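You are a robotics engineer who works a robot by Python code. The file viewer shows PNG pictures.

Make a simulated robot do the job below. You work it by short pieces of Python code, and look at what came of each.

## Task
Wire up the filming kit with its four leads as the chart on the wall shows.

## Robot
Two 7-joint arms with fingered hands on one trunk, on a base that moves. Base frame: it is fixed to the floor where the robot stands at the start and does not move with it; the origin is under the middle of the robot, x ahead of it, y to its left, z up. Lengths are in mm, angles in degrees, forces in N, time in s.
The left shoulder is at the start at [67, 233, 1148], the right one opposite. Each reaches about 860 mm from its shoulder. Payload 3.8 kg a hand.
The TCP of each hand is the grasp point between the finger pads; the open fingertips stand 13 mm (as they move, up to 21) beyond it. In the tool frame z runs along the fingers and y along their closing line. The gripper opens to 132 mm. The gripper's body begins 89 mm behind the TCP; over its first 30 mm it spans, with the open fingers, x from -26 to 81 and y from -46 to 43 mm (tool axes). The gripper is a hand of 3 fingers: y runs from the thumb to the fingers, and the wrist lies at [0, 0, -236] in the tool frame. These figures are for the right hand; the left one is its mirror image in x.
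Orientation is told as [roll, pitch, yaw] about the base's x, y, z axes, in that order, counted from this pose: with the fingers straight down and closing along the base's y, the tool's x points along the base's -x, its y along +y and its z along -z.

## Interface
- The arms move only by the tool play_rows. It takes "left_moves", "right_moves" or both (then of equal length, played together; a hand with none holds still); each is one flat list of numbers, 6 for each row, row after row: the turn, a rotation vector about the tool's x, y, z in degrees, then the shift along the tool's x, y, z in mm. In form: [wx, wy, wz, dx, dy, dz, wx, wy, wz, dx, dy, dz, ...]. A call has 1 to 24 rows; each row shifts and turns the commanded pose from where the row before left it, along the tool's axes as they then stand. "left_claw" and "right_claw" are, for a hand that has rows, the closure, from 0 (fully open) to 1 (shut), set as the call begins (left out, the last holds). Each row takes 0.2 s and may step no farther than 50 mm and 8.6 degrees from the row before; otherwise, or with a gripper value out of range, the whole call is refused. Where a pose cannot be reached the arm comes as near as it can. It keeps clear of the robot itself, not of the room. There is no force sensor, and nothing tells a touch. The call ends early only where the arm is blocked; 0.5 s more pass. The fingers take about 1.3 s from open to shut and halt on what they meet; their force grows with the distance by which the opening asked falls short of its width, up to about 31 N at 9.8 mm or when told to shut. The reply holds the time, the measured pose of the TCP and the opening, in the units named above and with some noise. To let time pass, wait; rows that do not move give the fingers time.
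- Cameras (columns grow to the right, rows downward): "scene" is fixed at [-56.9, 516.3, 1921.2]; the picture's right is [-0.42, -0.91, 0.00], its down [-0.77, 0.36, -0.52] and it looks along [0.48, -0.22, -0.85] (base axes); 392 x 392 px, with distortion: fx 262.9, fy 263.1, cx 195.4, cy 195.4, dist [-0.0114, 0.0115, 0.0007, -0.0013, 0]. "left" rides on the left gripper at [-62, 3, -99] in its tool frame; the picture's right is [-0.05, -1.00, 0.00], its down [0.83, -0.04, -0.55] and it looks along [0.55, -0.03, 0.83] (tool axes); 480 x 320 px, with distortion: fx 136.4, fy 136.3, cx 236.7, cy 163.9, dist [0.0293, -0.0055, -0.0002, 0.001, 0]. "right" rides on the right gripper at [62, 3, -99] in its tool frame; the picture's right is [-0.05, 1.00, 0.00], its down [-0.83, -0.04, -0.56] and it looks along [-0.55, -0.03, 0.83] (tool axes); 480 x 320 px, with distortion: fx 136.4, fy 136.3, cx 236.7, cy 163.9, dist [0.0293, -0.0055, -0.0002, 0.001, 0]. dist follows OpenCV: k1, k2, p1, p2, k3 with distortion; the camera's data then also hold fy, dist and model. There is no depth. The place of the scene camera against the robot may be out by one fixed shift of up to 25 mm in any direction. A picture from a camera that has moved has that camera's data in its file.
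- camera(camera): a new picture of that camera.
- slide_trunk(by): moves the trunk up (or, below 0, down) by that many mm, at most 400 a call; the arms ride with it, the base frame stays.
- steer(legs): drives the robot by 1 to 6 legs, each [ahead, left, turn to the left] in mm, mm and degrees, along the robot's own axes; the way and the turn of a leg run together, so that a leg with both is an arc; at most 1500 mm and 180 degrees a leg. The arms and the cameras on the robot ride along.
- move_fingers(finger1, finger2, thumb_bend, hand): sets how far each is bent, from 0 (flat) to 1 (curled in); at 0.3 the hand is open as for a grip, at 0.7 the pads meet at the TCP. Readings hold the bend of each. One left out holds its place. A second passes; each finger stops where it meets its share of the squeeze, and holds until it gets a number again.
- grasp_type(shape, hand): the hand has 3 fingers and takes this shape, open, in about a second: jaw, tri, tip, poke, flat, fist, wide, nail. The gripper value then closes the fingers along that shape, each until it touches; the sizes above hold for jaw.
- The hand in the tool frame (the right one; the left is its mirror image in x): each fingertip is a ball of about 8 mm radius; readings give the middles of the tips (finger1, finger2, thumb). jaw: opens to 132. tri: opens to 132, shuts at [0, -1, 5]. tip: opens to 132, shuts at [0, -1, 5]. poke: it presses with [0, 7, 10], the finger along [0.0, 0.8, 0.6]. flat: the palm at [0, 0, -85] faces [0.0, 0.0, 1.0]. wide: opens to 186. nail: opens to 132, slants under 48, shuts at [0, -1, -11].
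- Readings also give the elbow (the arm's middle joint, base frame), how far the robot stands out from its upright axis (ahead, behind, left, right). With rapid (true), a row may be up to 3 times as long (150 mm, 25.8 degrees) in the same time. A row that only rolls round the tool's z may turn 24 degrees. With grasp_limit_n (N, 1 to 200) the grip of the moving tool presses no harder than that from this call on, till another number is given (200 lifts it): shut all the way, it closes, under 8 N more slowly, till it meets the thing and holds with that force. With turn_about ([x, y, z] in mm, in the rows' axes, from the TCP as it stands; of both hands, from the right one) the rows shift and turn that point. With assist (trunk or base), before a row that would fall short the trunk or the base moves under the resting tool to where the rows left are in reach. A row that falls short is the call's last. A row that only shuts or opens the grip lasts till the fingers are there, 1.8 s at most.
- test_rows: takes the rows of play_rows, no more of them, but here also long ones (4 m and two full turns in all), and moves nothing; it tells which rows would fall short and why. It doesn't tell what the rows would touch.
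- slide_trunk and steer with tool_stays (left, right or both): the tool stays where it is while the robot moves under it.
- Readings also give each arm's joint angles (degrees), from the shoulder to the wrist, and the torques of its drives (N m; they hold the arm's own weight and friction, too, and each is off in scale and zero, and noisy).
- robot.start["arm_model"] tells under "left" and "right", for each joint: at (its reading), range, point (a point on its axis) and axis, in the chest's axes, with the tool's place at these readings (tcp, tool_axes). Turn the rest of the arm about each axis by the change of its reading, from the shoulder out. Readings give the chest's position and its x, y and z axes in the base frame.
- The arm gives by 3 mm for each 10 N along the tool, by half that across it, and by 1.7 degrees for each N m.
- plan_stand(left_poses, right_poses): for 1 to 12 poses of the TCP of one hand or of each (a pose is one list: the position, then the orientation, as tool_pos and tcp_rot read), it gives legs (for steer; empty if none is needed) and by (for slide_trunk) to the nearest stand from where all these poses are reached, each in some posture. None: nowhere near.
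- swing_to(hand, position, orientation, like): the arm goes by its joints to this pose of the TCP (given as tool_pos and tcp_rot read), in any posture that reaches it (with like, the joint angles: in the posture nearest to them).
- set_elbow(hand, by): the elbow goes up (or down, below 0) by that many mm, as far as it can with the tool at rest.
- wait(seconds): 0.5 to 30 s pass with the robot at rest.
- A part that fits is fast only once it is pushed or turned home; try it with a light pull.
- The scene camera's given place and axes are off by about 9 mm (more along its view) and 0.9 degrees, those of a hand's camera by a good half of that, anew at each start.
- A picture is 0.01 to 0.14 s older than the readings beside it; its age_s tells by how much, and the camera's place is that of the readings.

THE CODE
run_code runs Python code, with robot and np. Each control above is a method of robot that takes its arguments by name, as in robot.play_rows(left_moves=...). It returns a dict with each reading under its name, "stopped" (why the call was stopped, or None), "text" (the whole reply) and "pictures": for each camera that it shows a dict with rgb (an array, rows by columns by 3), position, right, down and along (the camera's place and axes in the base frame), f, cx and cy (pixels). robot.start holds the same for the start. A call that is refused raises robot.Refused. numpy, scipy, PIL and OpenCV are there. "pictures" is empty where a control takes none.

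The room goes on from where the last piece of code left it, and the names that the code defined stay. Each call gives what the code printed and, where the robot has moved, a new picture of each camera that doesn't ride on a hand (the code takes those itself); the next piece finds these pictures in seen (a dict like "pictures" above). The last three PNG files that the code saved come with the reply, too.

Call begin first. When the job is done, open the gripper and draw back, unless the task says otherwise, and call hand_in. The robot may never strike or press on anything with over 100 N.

Request:
begin()

```text
The code runs in /workdir/runs/start0.
t: 0.0
left_tool_pos: [412.8, 152.4, 1218.0]
left_tcp_rot: [0.0, 0.1, -0.1]
left_opening: 132.1
left_shape: jaw
left_bend: [0.3, 0.3, 0.3]
left_fingertips: [[-12.1, 73.8, 5.7], [11.8, 73.6, 4.9], [0.3, -74.7, 4.2]]
left_joint angles: [135.2, 64.6, -65.8, 93.3, -56.7, 115.2, -20.6]
left_joint torques: [13.15, 0.41, 3.7, -2.97, -0.06, -0.03, 0.19]
left_elbow: [298.2, 390.0, 1311.4]
right_tool_pos: [334.7, -163.6, 1128.6]
right_tcp_rot: [0.1, 0.1, 0.0]
right_opening: 132.0
right_shape: jaw
right_bend: [0.3, 0.3, 0.3]
right_fingertips: [[11.7, 73.6, 4.8], [-12.1, 73.9, 5.5], [0.1, -74.8, 3.9]]
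right_joint angles: [112.9, 68.2, -43.0, 121.5, 124.1, -112.8, -0.2]
right_joint torques: [10.49, 2.1, 4.57, -3.46, -0.19, 0.14, -0.09]
right_elbow: [311.5, -433.0, 1234.6]
trunk travel left (down, up): [-425.0, 57.0]
robot x, y, heading: [-4.9, -1.0, -0.0]
stands out: [499.0, 280.0, 460.0, 504.0]
chest position: [24.0, 1.2, 1127.9]
chest axes: [[0.9395, 0.0, -0.3425], [0.0, 1.0, 0.0], [0.3425, 0.0, 0.9395]]
at 0 s; pictures: scene
```

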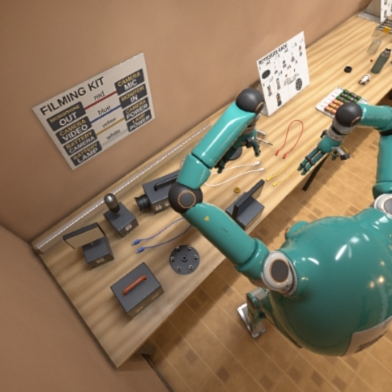

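```python
import numpy as np, cv2, json
from PIL import Image
print(robot.start.keys())
print(robot.start['arm_model'])
print(robot.start['text'])
def save(p,name,s=2):
    im=Image.fromarray(np.asarray(p['rgb']).astype(np.uint8))
    im=im.resize((im.width*s,im.height*s),Image.LANCZOS); im.save(name)
P={}
for c,s in (('scene',3),('left',3),('right',3)):
    r=robot.camera(camera=c); p=r['pictures'][c]; P[c]=p
    save(p,c+'.png',s)
    print({k:v for k,v in p.items() if k!='rgb'})
print(r.keys())
```

```text
dict_keys(['stopped', 'text', 't', 'left_tool_pos', 'left_tcp_rot', 'left_opening', 'left_shape', 'left_bend', 'left_fingertips', 'left_joint angles', 'left_joint torques', 'left_elbow', 'right_tool_pos', 'right_tcp_rot', 'right_opening', 'right_shape', 'right_bend', 'right_fingertips', 'right_joint angles', 'right_joint torques', 'right_elbow', 'trunk travel left (down, up)', 'robot x, y, heading', 'stands out', 'chest position', 'chest axes', 'pictures', 'arm_model'])
{'left': {'at': [135.22, 64.59, -65.75, 93.31, -56.66, 115.16, -20.6], 'range': [[-66.0, 170.0], [-23.0, 147.0], [-147.0, 147.0], [2.0, 144.0], [-164.0, 164.0], [-115.0, 115.0], [-172.0, 172.0]], 'point': [[20.0, 173.9, 0.0], [34.4, 232.6, 33.3], [80.5, 286.9, 98.7], [193.5, 389.4, 267.7], [222.5, 323.9, 337.1], [253.5, 152.5, 440.1], [272.4, 152.5, 388.4]], 'axis': [[0.0, -0.9553, -0.2955], [-0.7098, -0.2082, 0.673], [-0.4768, -0.5612, -0.6765], [0.8601, -0.1391, -0.4908], [-0.1535, 0.847, -0.509], [0.8792, 0.3522, 0.3209], [-0.3431, 0.0004, 0.9393]], 'slides': [False, False, False, False, False, False, False], 'tcp': [334.6, 152.4, 218.1], 'tool_axes': [[-0.9393, -0.0004, -0.3431], [-0.0002, 1.0, -0.0005], [0.3431, -0.0004, -0.9393]]}, 'right': {'at': [112.88, 68.16, -42.98, 121.55, 124.06, -112.82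, -0.16], 'range': [[-66.0, 170.0], [-23.0, 147.0], [-147.0, 147.0], [2.0, 144.0], [-164.0, 164.0], [-115.0, 115.0], [-172.0, 172.0]], 'point': [[20.0, -173.9, 0.0], [38.8, -234.5, 27.1], [94.9, -299.3, 71.9], [231.9, -430.7, 197.6], [237.3, -349.4, 255.1], [210.9, -162.9, 329.2], [229.8, -162.9, 277.5]], 'axis': [[0.0, -0.9553, 0.2955], [0.3888, -0.2723, -0.8802], [0.5802, -0.6698, 0.4634], [-0.7886, -0.3198, 0.5252], [-0.1301, 0.9216, 0.3658], [0.9395, -0.0032, 0.3425], [0.3425, 0.0004, -0.9395]], 'slides': [False, False, False, False, False, False, False], 'tcp': [291.9, -162.8, 107.1], 'tool_axes': [[-0.9395, 0.0004, -0.3425], [0.0003, 1.0, 0.0005], [0.3425, 0.0004, -0.9395]]}}
t: 0.0
left_tool_pos: [412.8, 152.4, 1218.0]
left_tcp_rot: [0.0, 0.1, -0.1]
left_opening: 132.1
left_shape: jaw
left_bend: [0.3, 0.3, 0.3]
left_fingertips: [[-12.1, 73.8, 5.7], [11.8, 73.6, 4.9], [0.3, -74.7, 4.2]]
left_joint angles: [135.2, 64.6, -65.8, 93.3, -56.7, 115.2, -20.6]
left_joint torques: [13.15, 0.41, 3.7, -2.97, -0.06, -0.03, 0.19]
left_elbow: [298.2, 390.0, 1311.4]
right_tool_pos: [334.7, -163.6, 1128.6]
right_tcp_rot: [0.1, 0.1, 0.0]
right_opening: 132.0
right_shape: jaw
right_bend: [0.3, 0.3, 0.3]
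right_fingertips: [[11.7, 73.6, 4.8], [-12.1, 73.9, 5.5], [0.1, -74.8, 3.9]]
right_joint angles: [112.9, 68.2, -43.0, 121.5, 124.1, -112.8, -0.2]
right_joint torques: [10.49, 2.1, 4.57, -3.46, -0.19, 0.14, -0.09]
right_elbow: [311.5, -433.0, 1234.6]
trunk travel left (down, up): [-425.0, 57.0]
robot x, y, heading: [-4.9, -1.0, -0.0]
stands out: [499.0, 280.0, 460.0, 504.0]
chest position: [24.0, 1.2, 1127.9]
chest axes: [[0.9395, 0.0, -0.3425], [0.0, 1.0, 0.0], [0.3425, 0.0, 0.9395]]
{'position': array([ -56.9,  516.3, 1921.2]), 'right': array([-0.417 , -0.9089,  0.    ]), 'down': array([-0.7744,  0.3552, -0.5236]), 'along': array([ 0.4759, -0.2183, -0.8519]), 'f': 262.9, 'cx': 195.4, 'cy': 195.4, 'fy': 263.1, 'dist': array([-0.0114,  0.0115,  0.0007, -0.0013,  0.    ]), 'model': 'radial', 'age_s': 0.097}
{'position': array([ 474.4,  156. , 1317.2]), 'right': array([ 0.0523, -0.9986,  0.0013]), 'down': array([-0.8305, -0.0428,  0.5554]), 'along': array([-0.5546, -0.0302, -0.8315]), 'f': 136.4, 'cx': 236.7, 'cy': 163.9, 'fy': 136.3, 'dist': array([ 0.0293, -0.0055, -0.0002,  0.001 ,  0.    ]), 'model': 'radial', 'age_s': 0.103}
{'position': array([ 271.4, -160.2, 1229. ]), 'right': array([ 5.180e-02,  9.986e-01, -9.000e-04]), 'down': array([ 0.8306, -0.0426,  0.5551]), 'along': array([ 0.5544, -0.0295, -0.8318]), 'f': 136.4, 'cx': 236.7, 'cy': 163.9, 'fy': 136.3, 'dist': array([ 0.0293, -0.0055, -0.0002,  0.001 ,  0.    ]), 'model': 'radial', 'age_s': 0.114}
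dict_keys(['stopped', 'text', 'taken', 'pictures'])
at 0 s; pictures: scene.png, left.png, right.png
```

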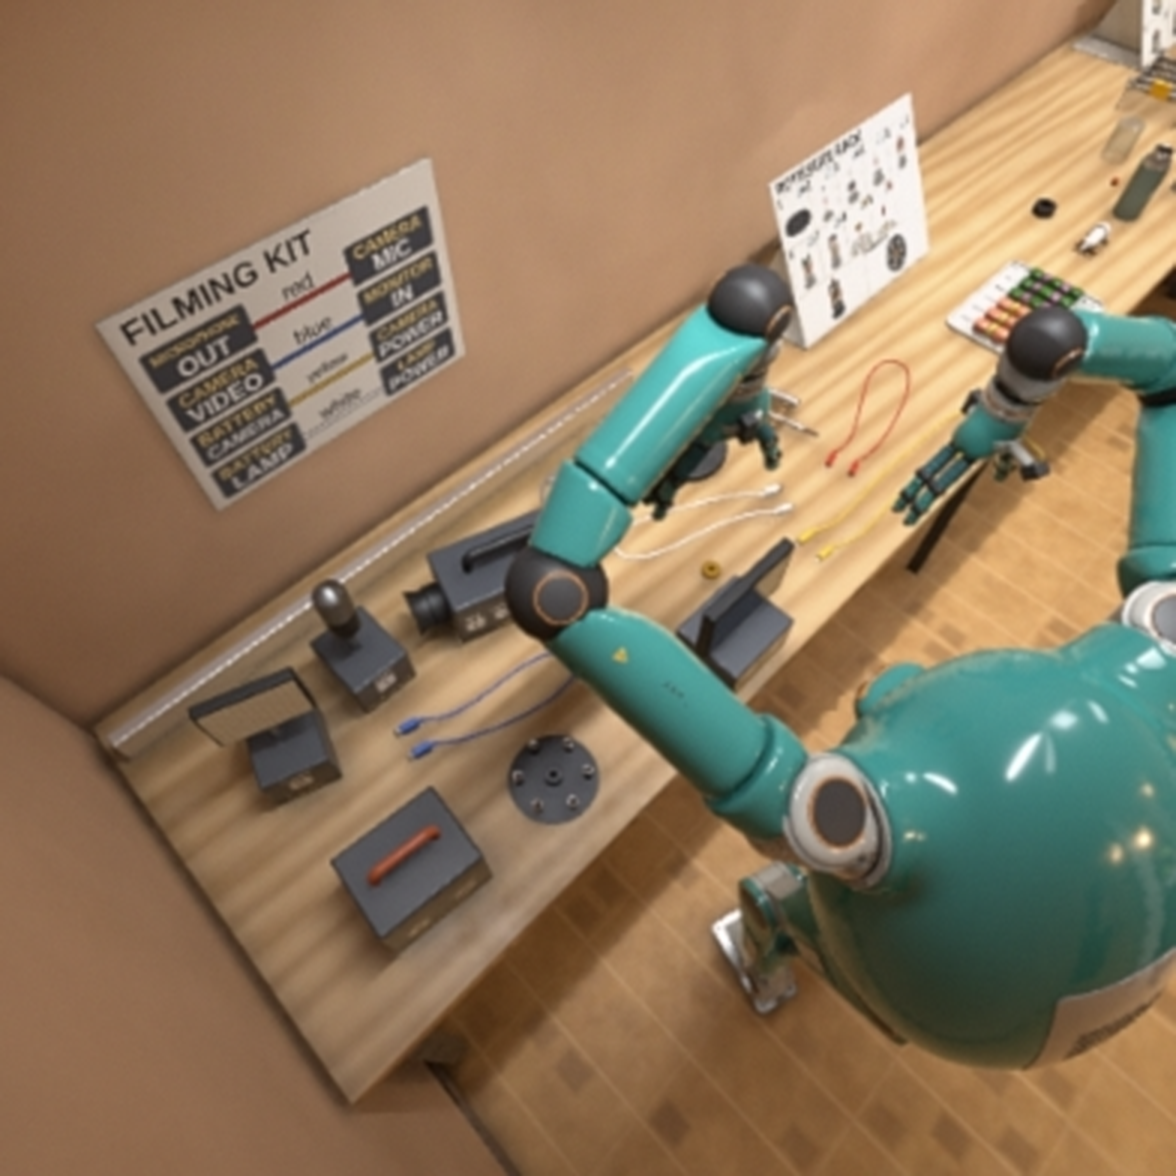

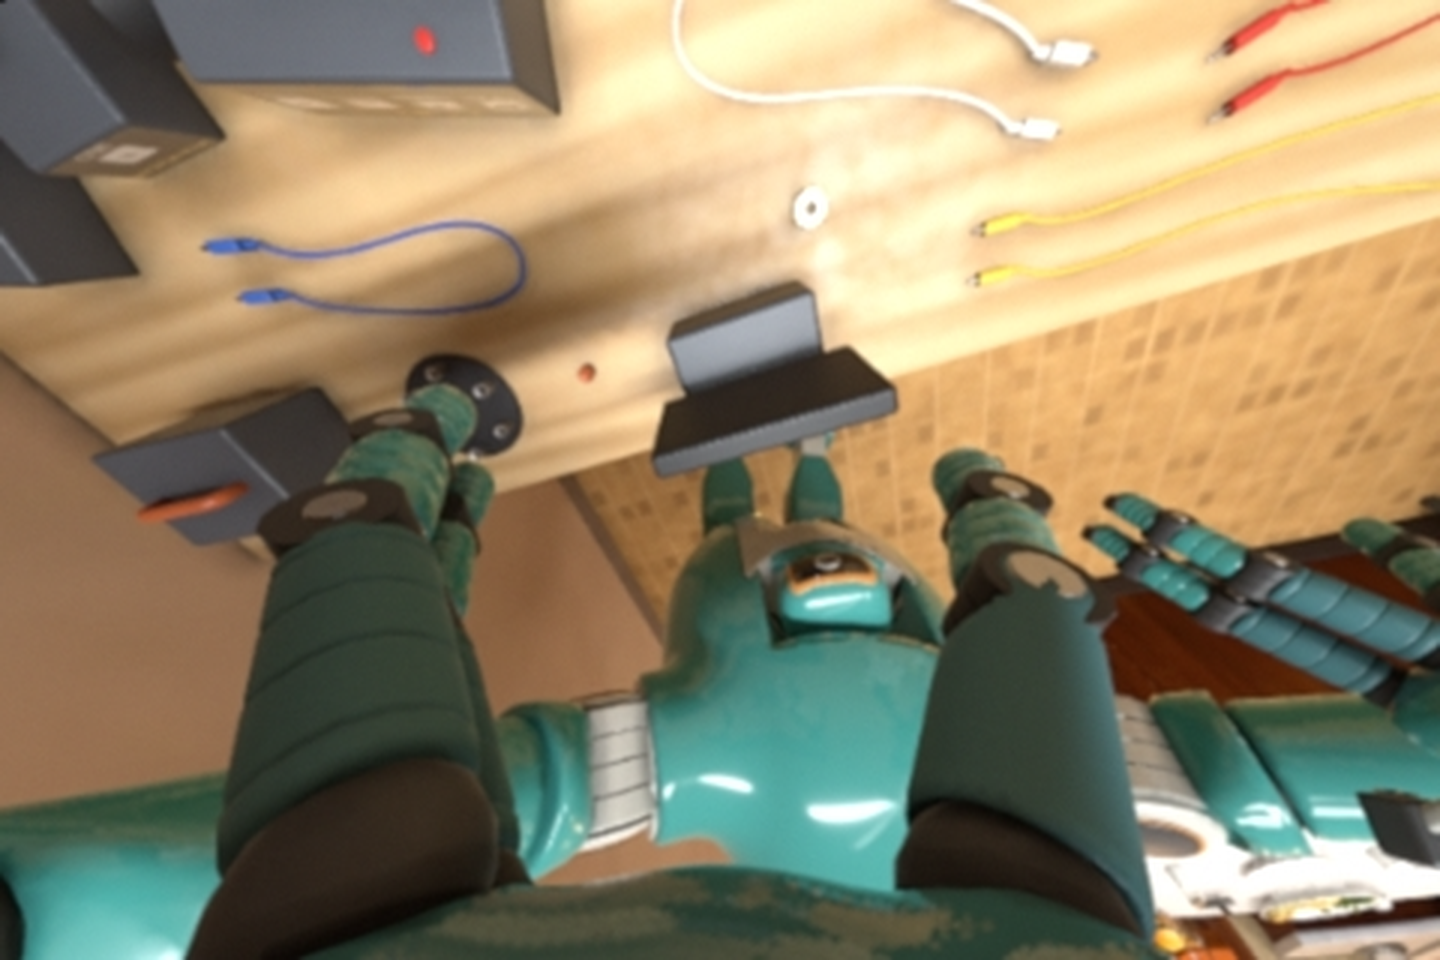

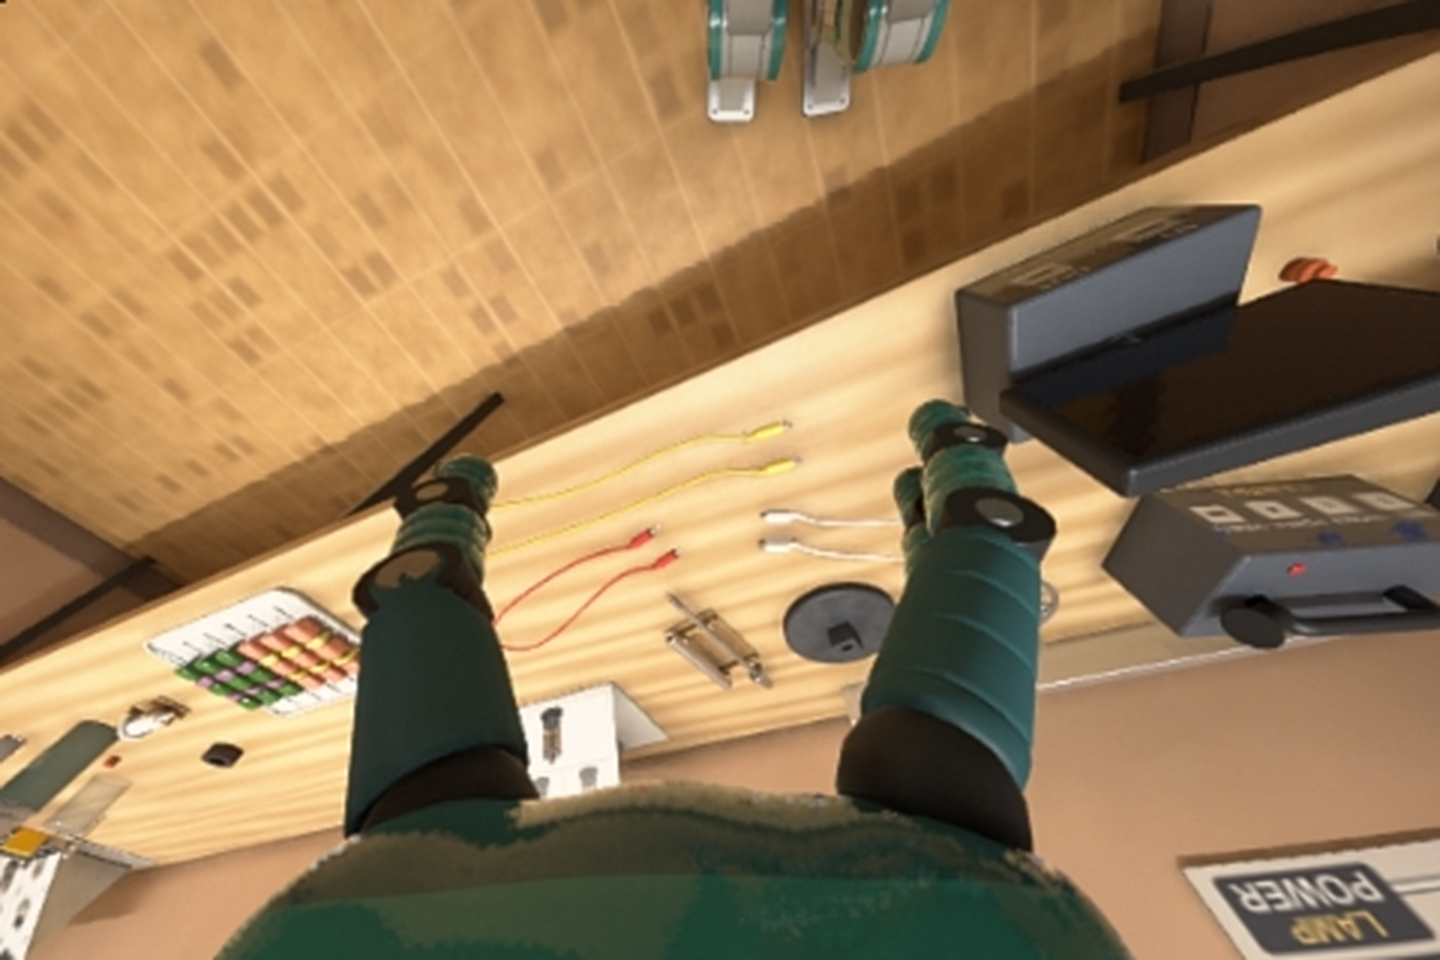

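```python
from scipy.spatial.transform import Rotation as Ro
np.set_printoptions(precision=2,suppress=True,linewidth=160)
def Kd(p):
    return np.array([[p['f'],0,p['cx']],[0,p.get('fy',p['f']),p['cy']],[0,0,1.]]), np.array(p['dist'],float)
def Rc(p):
    return np.array([p['right'],p['down'],p['along']],float).T
def ray(p,uv):
    K,d=Kd(p)
    n=cv2.undistortPointsIter(np.array(uv,float).reshape(-1,1,2),K,d,None,None,(cv2.TERM_CRITERIA_COUNT|cv2.TERM_CRITERIA_EPS,100,1e-9)).reshape(-1,2)[0]
    v=Rc(p)@np.array([n[0],n[1],1.]); return np.array(p['position'],float),v/np.linalg.norm(v)
def proj(p,X):
    K,d=Kd(p); X=np.atleast_2d(np.array(X,float))
    Xc=(X-np.array(p['position']))@Rc(p)
    uv,_=cv2.projectPoints(Xc,np.zeros(3),np.zeros(3),K,d); return uv.reshape(-1,2)
def onz(p,uv,z):
    o,v=ray(p,uv); return o+v*(z-o[2])/v[2]
def tri(obs):
    A=np.zeros((3,3)); b=np.zeros(3); rs=[]
    for p,uv in obs:
        o,v=ray(p,uv); M=np.eye(3)-np.outer(v,v); A+=M; b+=M@o; rs.append((o,v))
    X=np.linalg.solve(A,b)
    return X,[float(np.linalg.norm(np.cross(X-o,v))) for o,v in rs]
def u3(u,v,s=3): return ((u+.5)/s-.5,(v+.5)/s-.5)
S,L,R=P['scene'],P['left'],P['right']
for nm,a,b,c in [('yel1',(1000,224),(779,467),(808,537)),('yel2',(993,275),(768,433),(825,552)),('red1',(1250,32),(666,560),(832,459)),('red2',(1250,95),(643,539),(854,467)),('wh1',(1068,52),(778,546),(771,489)),('wh2',(1037,128),(778,517),(783,508))]:
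    print(nm,tri([(L,u3(*a)),(R,u3(*b))]),tri([(L,u3(*a)),(R,u3(*b)),(S,u3(*c))]))
```

```text
yel1 (array([ 480.4 , -102.92,  873.22]), [0.7210347103321251, 0.7210347103320786]) (array([ 473.74, -107.57,  876.72]), [8.760563094315328, 5.630579424439262, 13.142233049192852])
yel2 (array([ 441.43, -114.62,  874.08]), [1.3763443668546034, 1.3763443668547388]) (array([ 436.4 , -118.59,  875.69]), [6.4585639598600455, 5.652981020143024, 10.798679273480069])
red1 (array([ 601.61, -230.81,  872.28]), [0.037714338458059736, 0.03771433845809754]) (array([ 594.1 , -234.11,  877.19]), [9.038381254638622, 5.0117702783845, 13.28772304318622])
red2 (array([ 567.67, -253.41,  874.42]), [1.1247247040786597, 1.1247247040787272]) (array([ 561.57, -257.2 ,  878.32]), [8.029222438842611, 5.821461142624286, 12.85653734497573])
wh1 (array([ 583.97, -101.28,  876.31]), [0.9795306832309704, 0.9795306832309462]) (array([ 577.64, -104.33,  881.08]), [7.657151072542651, 2.7264416547819095, 9.587011093249048])
wh2 (array([ 543.3 , -102.  ,  874.09]), [0.021468297832570097, 0.021468297832537994]) (array([ 537.95, -104.94,  877.14]), [6.566096370479449, 3.2476258816434487, 9.12065877606045])
at 0 s; pictures: none, as the robot has not moved
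```

```python
from PIL import ImageDraw
def ortho(p,z,xr,yr,res=1.0,name=None,grid=100):
    xs=np.arange(xr[1],xr[0],-res); ys=np.arange(yr[1],yr[0],-res)
    X,Y=np.meshgrid(xs,ys,indexing='ij')
    pts=np.stack([X.ravel(),Y.ravel(),np.full(X.size,z)],1)
    Xc=(pts-np.array(p['position']))@Rc(p)
    K,d=Kd(p)
    x=Xc[:,0]/Xc[:,2]; y=Xc[:,1]/Xc[:,2]; r2=x*x+y*y
    rad=1+d[0]*r2+d[1]*r2*r2
    xd=x*rad+2*d[2]*x*y+d[3]*(r2+2*x*x); yd=y*rad+d[2]*(r2+2*y*y)+2*d[3]*x*y
    u=K[0,0]*xd+K[0,2]; v=K[1,1]*yd+K[1,2]
    bad=(Xc[:,2]<=0)|(r2>6); u[bad]=-100
    im=cv2.remap(np.asarray(p['rgb']).astype(np.uint8),u.reshape(X.shape).astype(np.float32),v.reshape(X.shape).astype(np.float32),cv2.INTER_CUBIC)
    I=Image.fromarray(im); D=ImageDraw.Draw(I)
    if grid:
        for gx in np.arange(np.ceil(xr[0]/grid)*grid,xr[1],grid):
            r=(xr[1]-gx)/res; D.text((2,r-5),str(int(gx)),fill=(0,255,255))
            for gy in np.arange(np.ceil(yr[0]/grid)*grid,yr[1],grid):
                c=(yr[1]-gy)/res; D.line([c-3,r,c+3,r],fill=(0,255,255)); D.line([c,r-3,c,r+3],fill=(0,255,255))
        for gy in np.arange(np.ceil(yr[0]/grid)*grid,yr[1],grid):
            c=(yr[1]-gy)/res; D.text((c-8,2),str(int(gy)),fill=(0,255,255))
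    if name: I.save(name)
    return I
ortho(S,868,(-50,1000),(-700,1000),1.1,'o1.png')
ortho(L,868,(-50,1000),(-700,1000),1.1,'o2.png')
ortho(R,868,(-50,1000),(-700,1000),1.1,'o3.png')
```

```text
at 0 s; pictures: o1.png, o2.png, o3.png
```

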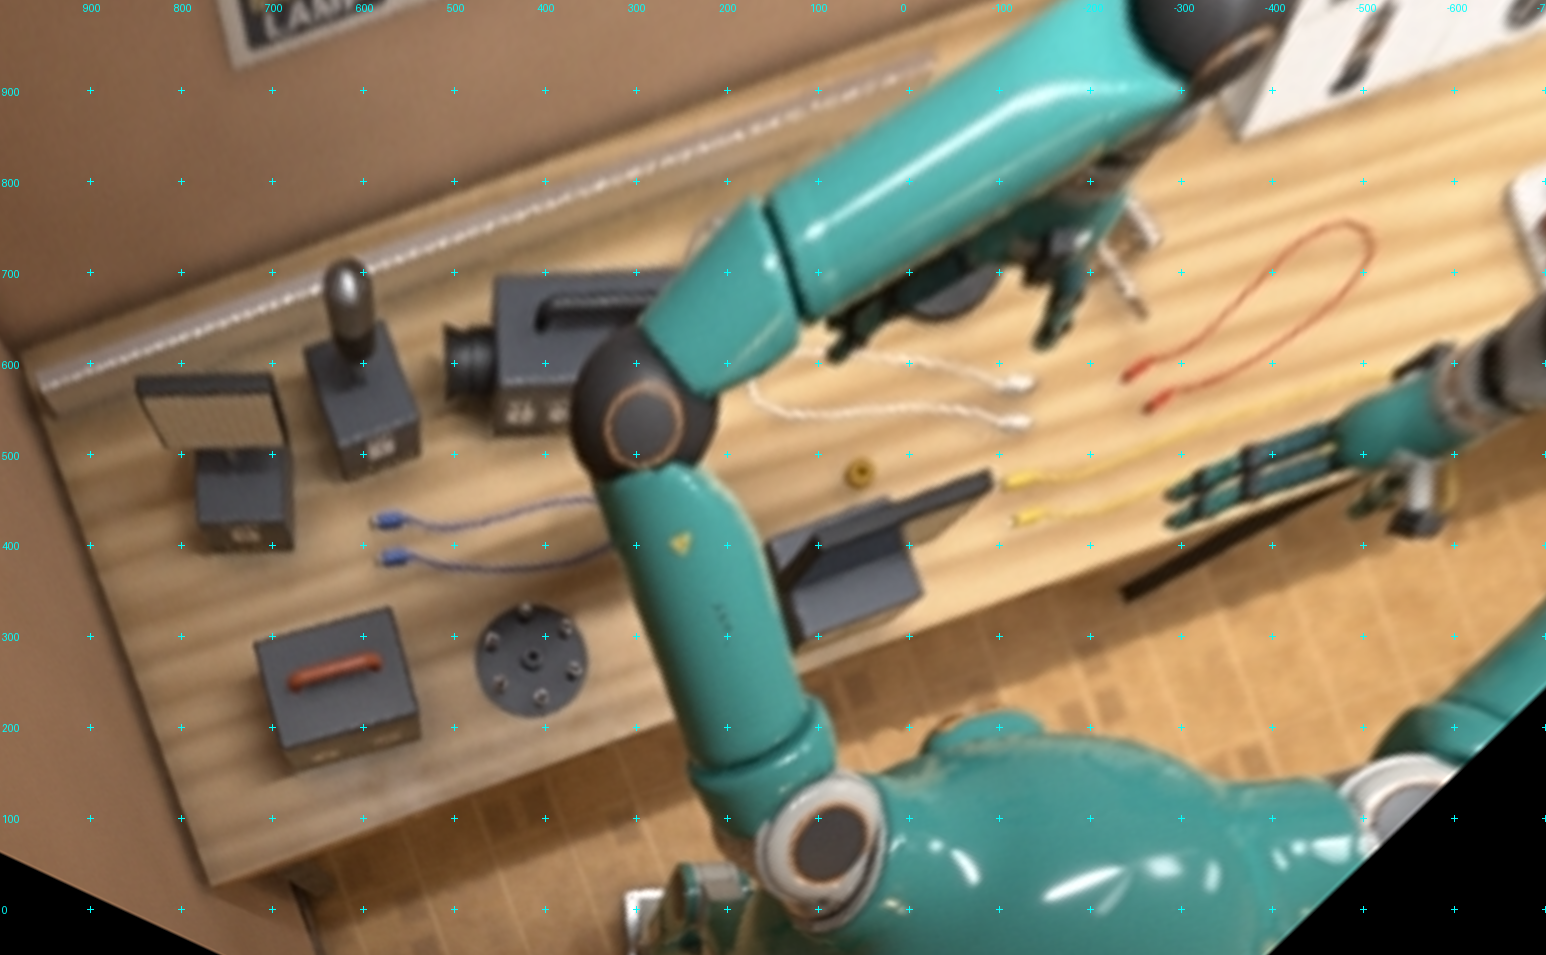

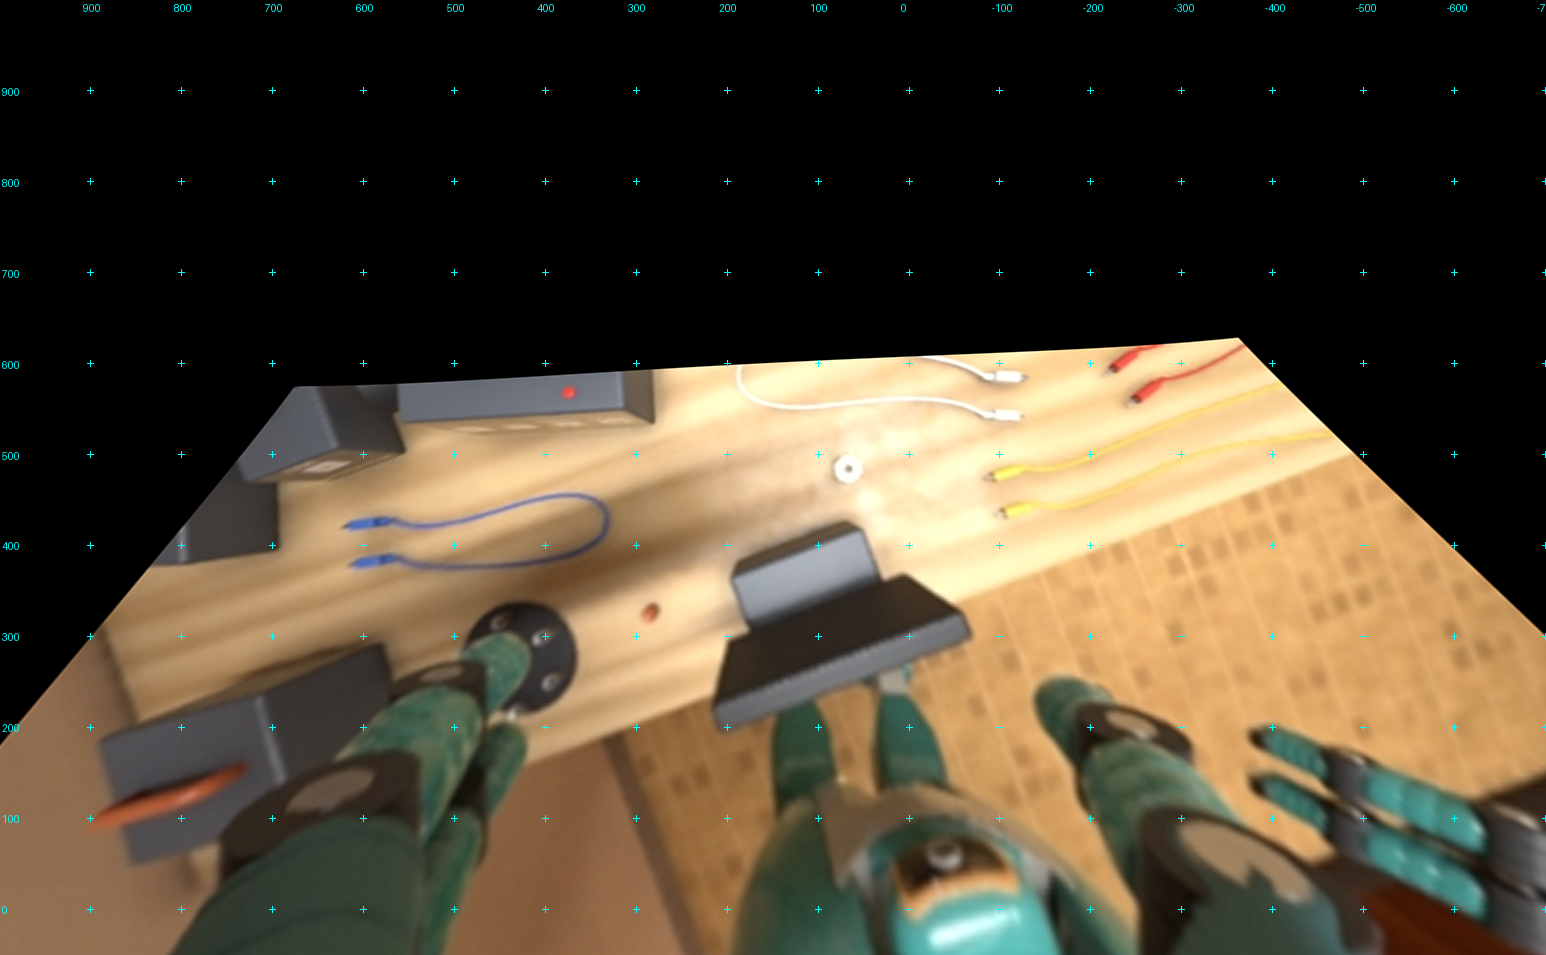

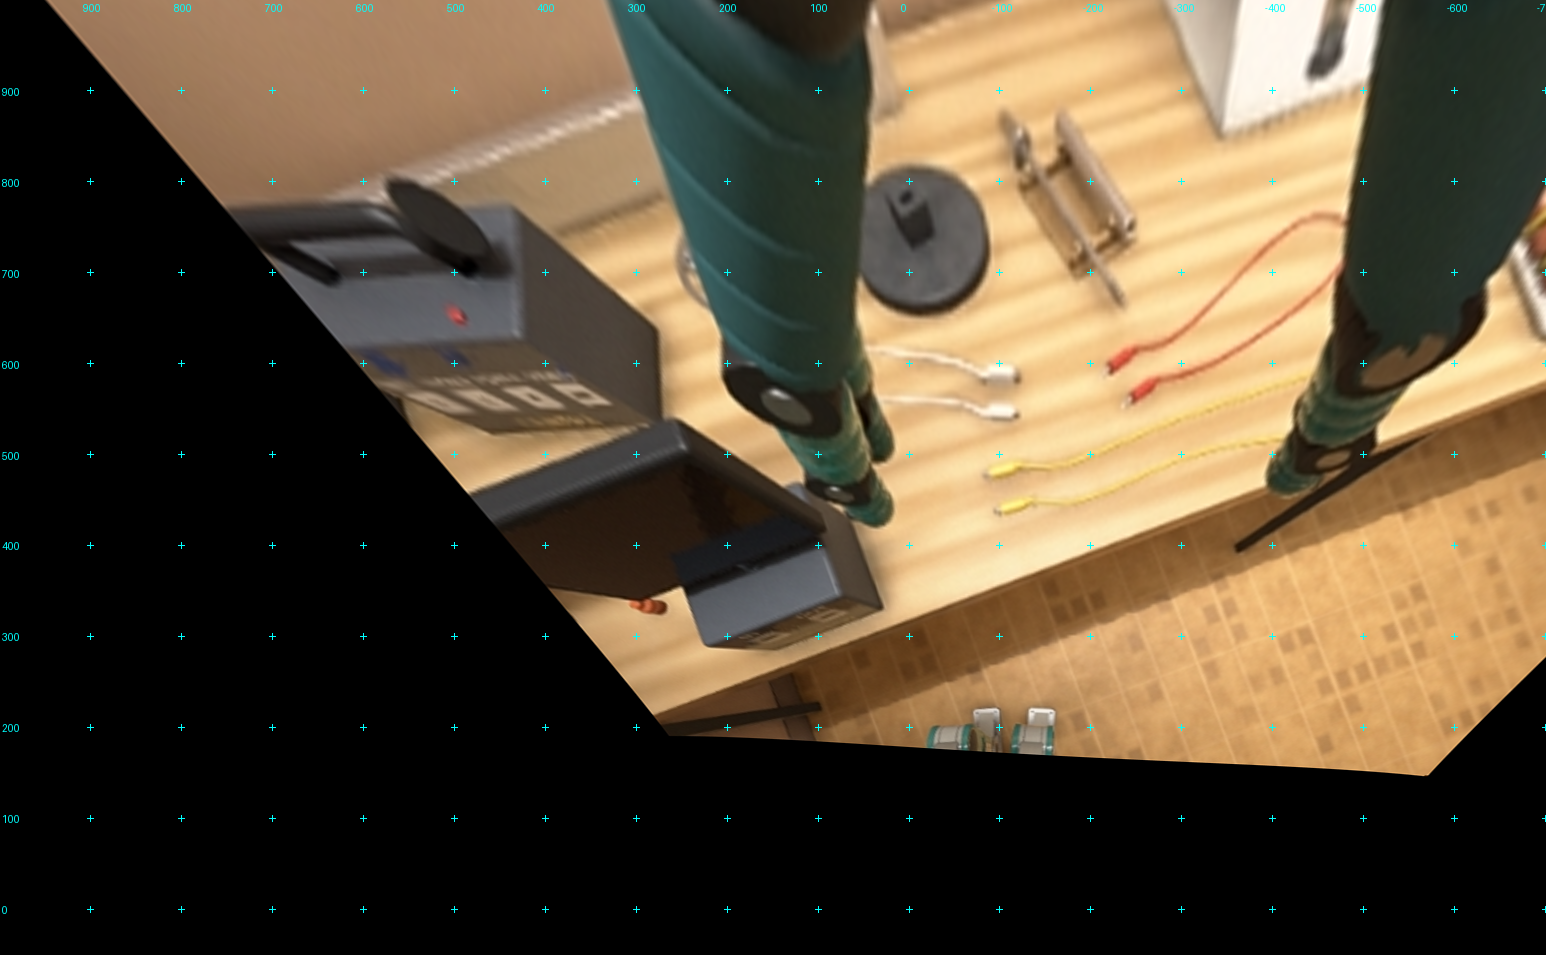

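```python
import pickle
R0=np.diag([-1.,1,-1])
def RM(rpy): return Ro.from_euler('xyz',rpy,degrees=True).as_matrix()@R0
def RPY(Rm): return Ro.from_matrix(Rm@R0).as_euler('xyz',degrees=True)
ST={}
def upd(r):
    for k,v in r.items():
        if k not in('pictures',): ST[k]=v
    return r
upd(robot.start)
def meas(h): return np.array(ST[h+'_tool_pos'],float),RM(ST[h+'_tcp_rot'])
CMD={h:meas(h) for h in('left','right')}
def sync(h=None):
    for k in ([h] if h else ['left','right']): CMD[k]=meas(k)
def mkrows(p0,Ra,p1,Rb,step=30,astep=6,n=None):
    rv=Ro.from_matrix(Ra.T@Rb).as_rotvec()
    if n is None: n=max(1,int(np.ceil(np.linalg.norm(p1-p0)/step-1e-6)),int(np.ceil(np.degrees(np.linalg.norm(rv))/astep-1e-6)))
    rows=[];Rk=Ra.copy()
    for i in range(n):
        d=Rk.T@((p1-p0)/n); rows.append(list(np.degrees(rv/n))+list(d)); Rk=Rk@Ro.from_rotvec(rv/n).as_matrix()
    return rows
def flat(rows): return [float(x) for r in rows for x in r]
def show(h):
    p,Rm=meas(h); c,Rc_=CMD[h]
    print(h,'pos',p,'rpy',np.array(ST[h+'_tcp_rot']),'err',p-c,np.degrees(Ro.from_matrix(Rm@Rc_.T).as_rotvec()),'open',ST[h+'_opening'],'j',ST[h+'_joint angles'],'elb',ST[h+'_elbow'])
def move(h,pos=None,Rm=None,step=30,astep=6,claw=None,quiet=False,test=False,**kw):
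    p0,Ra=CMD[h]
    p1=p0.copy() if pos is None else np.array(pos,float)
    Rb=Ra if Rm is None else (RM(Rm) if np.ndim(Rm)==1 else np.array(Rm))
    rows=mkrows(p0,Ra,p1,Rb,step,astep)
    if test:
        if len(rows)>24: rows=mkrows(p0,Ra,p1,Rb,n=24)
        t=robot.test_rows(**{h+'_moves':flat(rows)}); print(t['text']); return t
    for i in range(0,len(rows),24):
        a={h+'_moves':flat(rows[i:i+24])}; a.update(kw)
        if claw is not None: a[h+'_claw']=float(claw)
        r=upd(robot.play_rows(**a))
        if r['stopped']:
            print('STOPPED',r['stopped']); CMD[h]=(p1,Rb); show(h); sync(h); return False
    CMD[h]=(p1,Rb)
    if not quiet: show(h)
    return True
PICS=[]
def snap(c,name=None,s=3):
    r=robot.camera(camera=c); p=dict(r['pictures'][c]); p['cam']=c
    if c!='scene': p['tp'],p['tR']=meas(c)
    p['id']=len(PICS); PICS.append(p)
    if name: save(p,name,s)
    return p
for k in 'scene','left','right':
    p=dict(P[k]); p['cam']=k; p['id']=len(PICS); PICS.append(p)
    if k!='scene': p['tp'],p['tR']=meas(k)
move('right',[450,-130,1000],[0,0,0],test=True)
```

```text
every row is in reach
right fingertips at the last pose, as now bent (base frame): [[437.0, -55.0, 995.0], [461.0, -55.0, 995.0], [449.0, -204.0, 997.0]]
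at 0 s; pictures: scene
```

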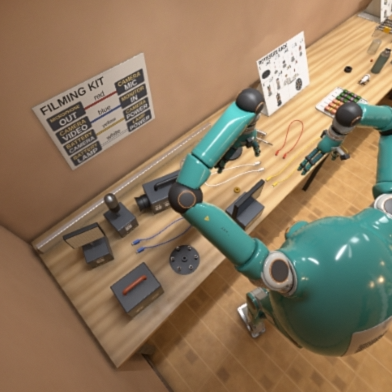

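```python
move('right',[470,-140,1000],[0,0,0])
a=snap('right','a.png')
move('right',[490,-130,930],[0,0,0])
b=snap('right','b.png')
print(ST['text'])
```

```text
right pos [ 469.1 -139.7 1001.1] rpy [0.1 0.2 0. ] err [-0.9  0.3  1.1] [ 0.1  0.2 -0. ] open 132.0 j [107.8, 61.3, -65.7, 105.3, 101.5, -97.7, -20.5] elb [338.9, -407.0, 1191.1]
right pos [ 490.3 -130.4  931.4] rpy [0.1 0.1 0. ] err [ 0.3 -0.4  1.4] [ 0.1  0.1 -0. ] open 132.0 j [101.6, 57.1, -68.8, 102.3, 93.8, -92.2, -22.2] elb [352.1, -393.2, 1155.0]
t: 3.0
left_tool_pos: [412.7, 152.2, 1218.2]
left_tcp_rot: [0.0, 0.0, -0.1]
left_opening: 132.1
left_shape: jaw
left_bend: [0.3, 0.3, 0.3]
left_fingertips: [[-12.1, 73.8, 5.7], [11.8, 73.6, 4.9], [0.3, -74.7, 4.2]]
left_joint angles: [135.3, 64.5, -65.5, 93.2, -56.7, 115.4, -20.5]
left_joint torques: [13.17, 0.85, 3.73, -3.39, -0.07, -0.03, 0.2]
left_elbow: [297.2, 387.7, 1311.8]
right_tool_pos: [490.3, -130.4, 931.4]
right_tcp_rot: [0.1, 0.1, 0.0]
right_opening: 132.0
right_shape: jaw
right_bend: [0.3, 0.3, 0.3]
right_fingertips: [[11.7, 73.6, 4.8], [-12.1, 73.9, 5.5], [0.1, -74.8, 3.9]]
right_joint angles: [101.6, 57.1, -68.8, 102.3, 93.8, -92.2, -22.2]
right_joint torques: [14.85, 3.64, 6.85, -1.33, -0.24, 0.26, -0.02]
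right_elbow: [352.1, -393.2, 1155.0]
right joints allow a turn about the tool's z of: [190.0, -150.0]
trunk travel left (down, up): [-425.0, 57.0]
robot x, y, heading: [-4.9, -1.0, -0.0]
stands out: [538.0, 280.0, 460.0, 456.0]
chest position: [22.0, 1.0, 1126.9]
chest axes: [[0.9388, 0.0, -0.3445], [0.0, 1.0, 0.0001], [0.3445, -0.0001, 0.9388]]
at 3 s; pictures: scene, a.png, b.png
```

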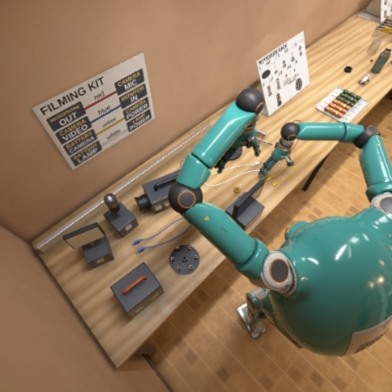

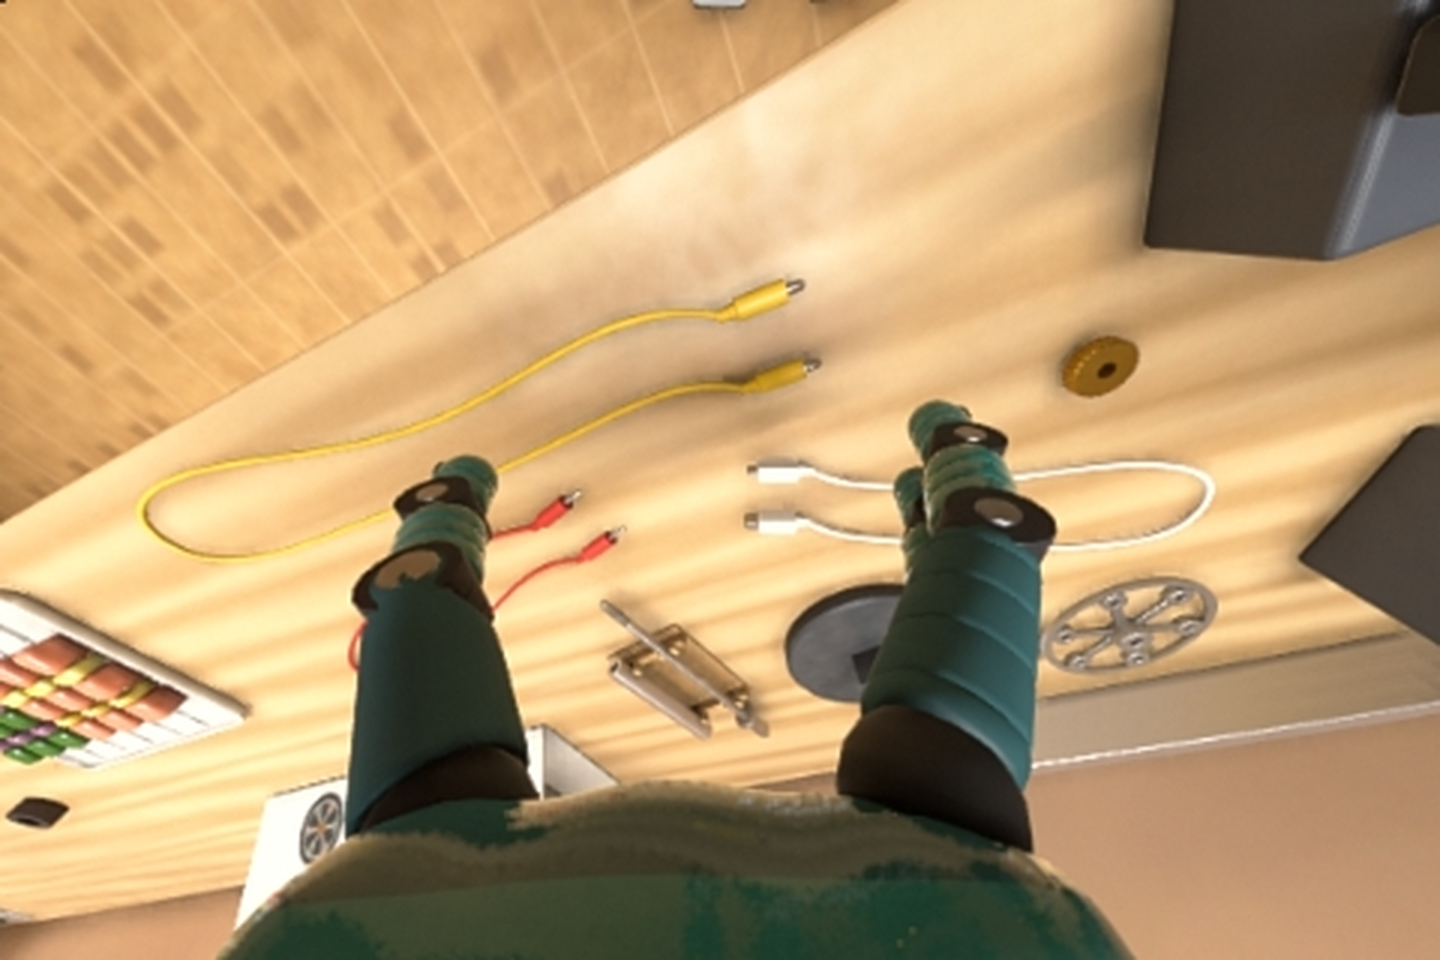

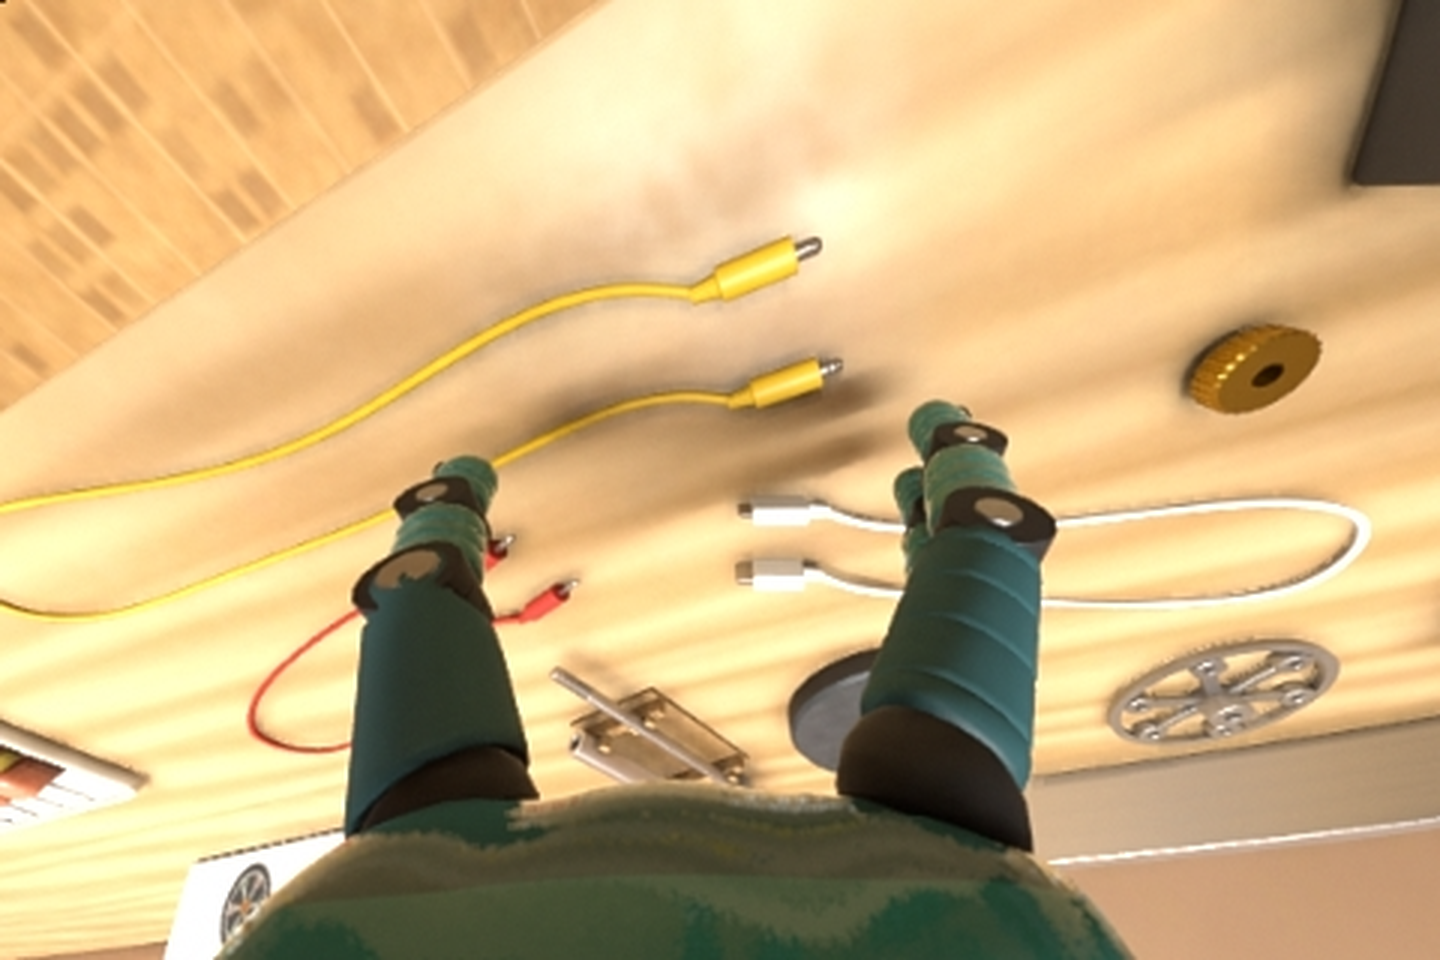

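```python
CALR=[a,b]
poses=[([540,-160,960],[0,0,45]),([540,-180,960],[0,0,90]),([560,-160,990],[0,20,90]),([560,-170,1000],[0,-20,45]),([560,-200,1000],[0,-25,0]),([560,-170,970],[0,15,0]),([560,-190,970],[20,0,0]),([560,-160,970],[-20,0,0]),([560,-160,960],[0,0,-45]),([560,-150,950],[0,0,-90]),([560,-150,1010],[0,-20,-80])]
for ps,rp in poses:
    ok=move('right',ps,rp)
    if not ok: break
    robot.wait(seconds=0.5); upd(robot.wait(seconds=0.5))
    CALR.append(snap('right'))
def sheet(ps,name,cols=3,s=1):
    W,H=480*s,320*s; rows=(len(ps)+cols-1)//cols
    I=Image.new('RGB',(int(W*cols),int(H*rows)))
    for i,p in enumerate(ps):
        im=Image.fromarray(np.asarray(p['rgb']).astype(np.uint8)).resize((int(W),int(H)),Image.LANCZOS)
        ImageDraw.Draw(im).text((4,4),str(p['id']),fill=(0,255,255))
        I.paste(im,(int(i%cols*W),int(i//cols*H)))
    I.save(name)
sheet(CALR[2:],'a.png')
```

```text
right pos [ 539.5 -158.5  961.2] rpy [-0.2 -0.3 45.2] err [-0.5  1.5  1.2] [ 0.07 -0.35  0.2 ] open 132.0 j [102.8, 56.5, -66.8, 90.0, 94.1, -95.6, -78.6] elb [349.6, -388.6, 1165.0]
right pos [ 539.5 -179.   960.2] rpy [-0.1  0.  89.8] err [-0.5  1.   0.2] [-0.  -0.1 -0.2] open 132.0 j [101.4, 59.1, -65.5, 90.8, 93.9, -96.1, -125.3] elb [344.7, -405.2, 1162.5]
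right pos [ 557.5 -158.2  991.7] rpy [-0.2 20.  89.7] err [-2.5  1.8  1.7] [-0.   -0.19 -0.23] open 132.0 j [117.0, 45.4, -82.3, 78.2, 92.2, -105.8, -123.5] elb [374.0, -312.3, 1212.8]
right pos [ 560.1 -171.1 1002. ] rpy [ -0.1 -19.9  44.8] err [ 0.1 -1.1  2. ] [-0.14  0.   -0.23] open 132.0 j [107.8, 71.8, -72.7, 100.6, 98.7, -73.3, -80.7] elb [305.9, -448.9, 1199.6]
right pos [ 560.9 -200.2 1000.3] rpy [ -0.2 -24.9   0.1] err [ 0.9 -0.2  0.3] [-0.18  0.1   0.02] open 132.0 j [111.9, 73.3, -77.3, 111.2, 81.6, -77.8, -24.6] elb [299.7, -450.9, 1213.4]
right pos [ 560.8 -168.6  971. ] rpy [ 0.3 15.2  0.2] err [0.8 1.4 1. ] [0.29 0.2  0.12] open 132.0 j [110.7, 47.5, -78.4, 62.6, 108.2, -103.3, -49.7] elb [376.4, -336.9, 1187.1]
right pos [ 560.  -189.2  972.2] rpy [19.9 -0.4 -0.3] err [0.  0.8 2.2] [-0.1 -0.4 -0.3] open 132.0 j [101.5, 68.2, -70.1, 86.0, 111.4, -79.6, -49.8] elb [316.1, -440.2, 1174.5]
right pos [ 559.7 -159.   972.4] rpy [-20.2  -0.1  -0.3] err [-0.3  1.   2.4] [-0.2 -0.1 -0.3] open 132.0 j [117.7, 45.3, -86.1, 78.5, 93.5, -102.4, -33.2] elb [375.9, -313.0, 1210.2]
right pos [ 561.3 -159.   961.6] rpy [  0.2  -0.3 -45.1] err [1.3 1.  1.6] [-0.07 -0.35 -0.1 ] open 132.0 j [111.2, 56.3, -79.3, 84.6, 100.2, -89.1, 7.7] elb [353.1, -377.3, 1196.6]
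right pos [ 560.7 -150.7  951.3] rpy [  0.1   0.  -89.9] err [ 0.7 -0.7  1.3] [ 0.  -0.1  0.1] open 132.0 j [112.7, 55.0, -83.0, 84.0, 101.6, -86.4, 52.7] elb [358.2, -370.5, 1201.1]
right pos [ 560.1 -151.2 1010.7] rpy [ -0.2 -20.1 -80. ] err [ 0.1 -1.2  0.7] [-0.13  0.17 -0.07] open 132.0 j [122.8, 46.3, -87.5, 80.2, 95.4, -102.1, 47.7] elb [367.3, -313.2, 1241.1]
at 34 s; pictures: scene, a.png
```

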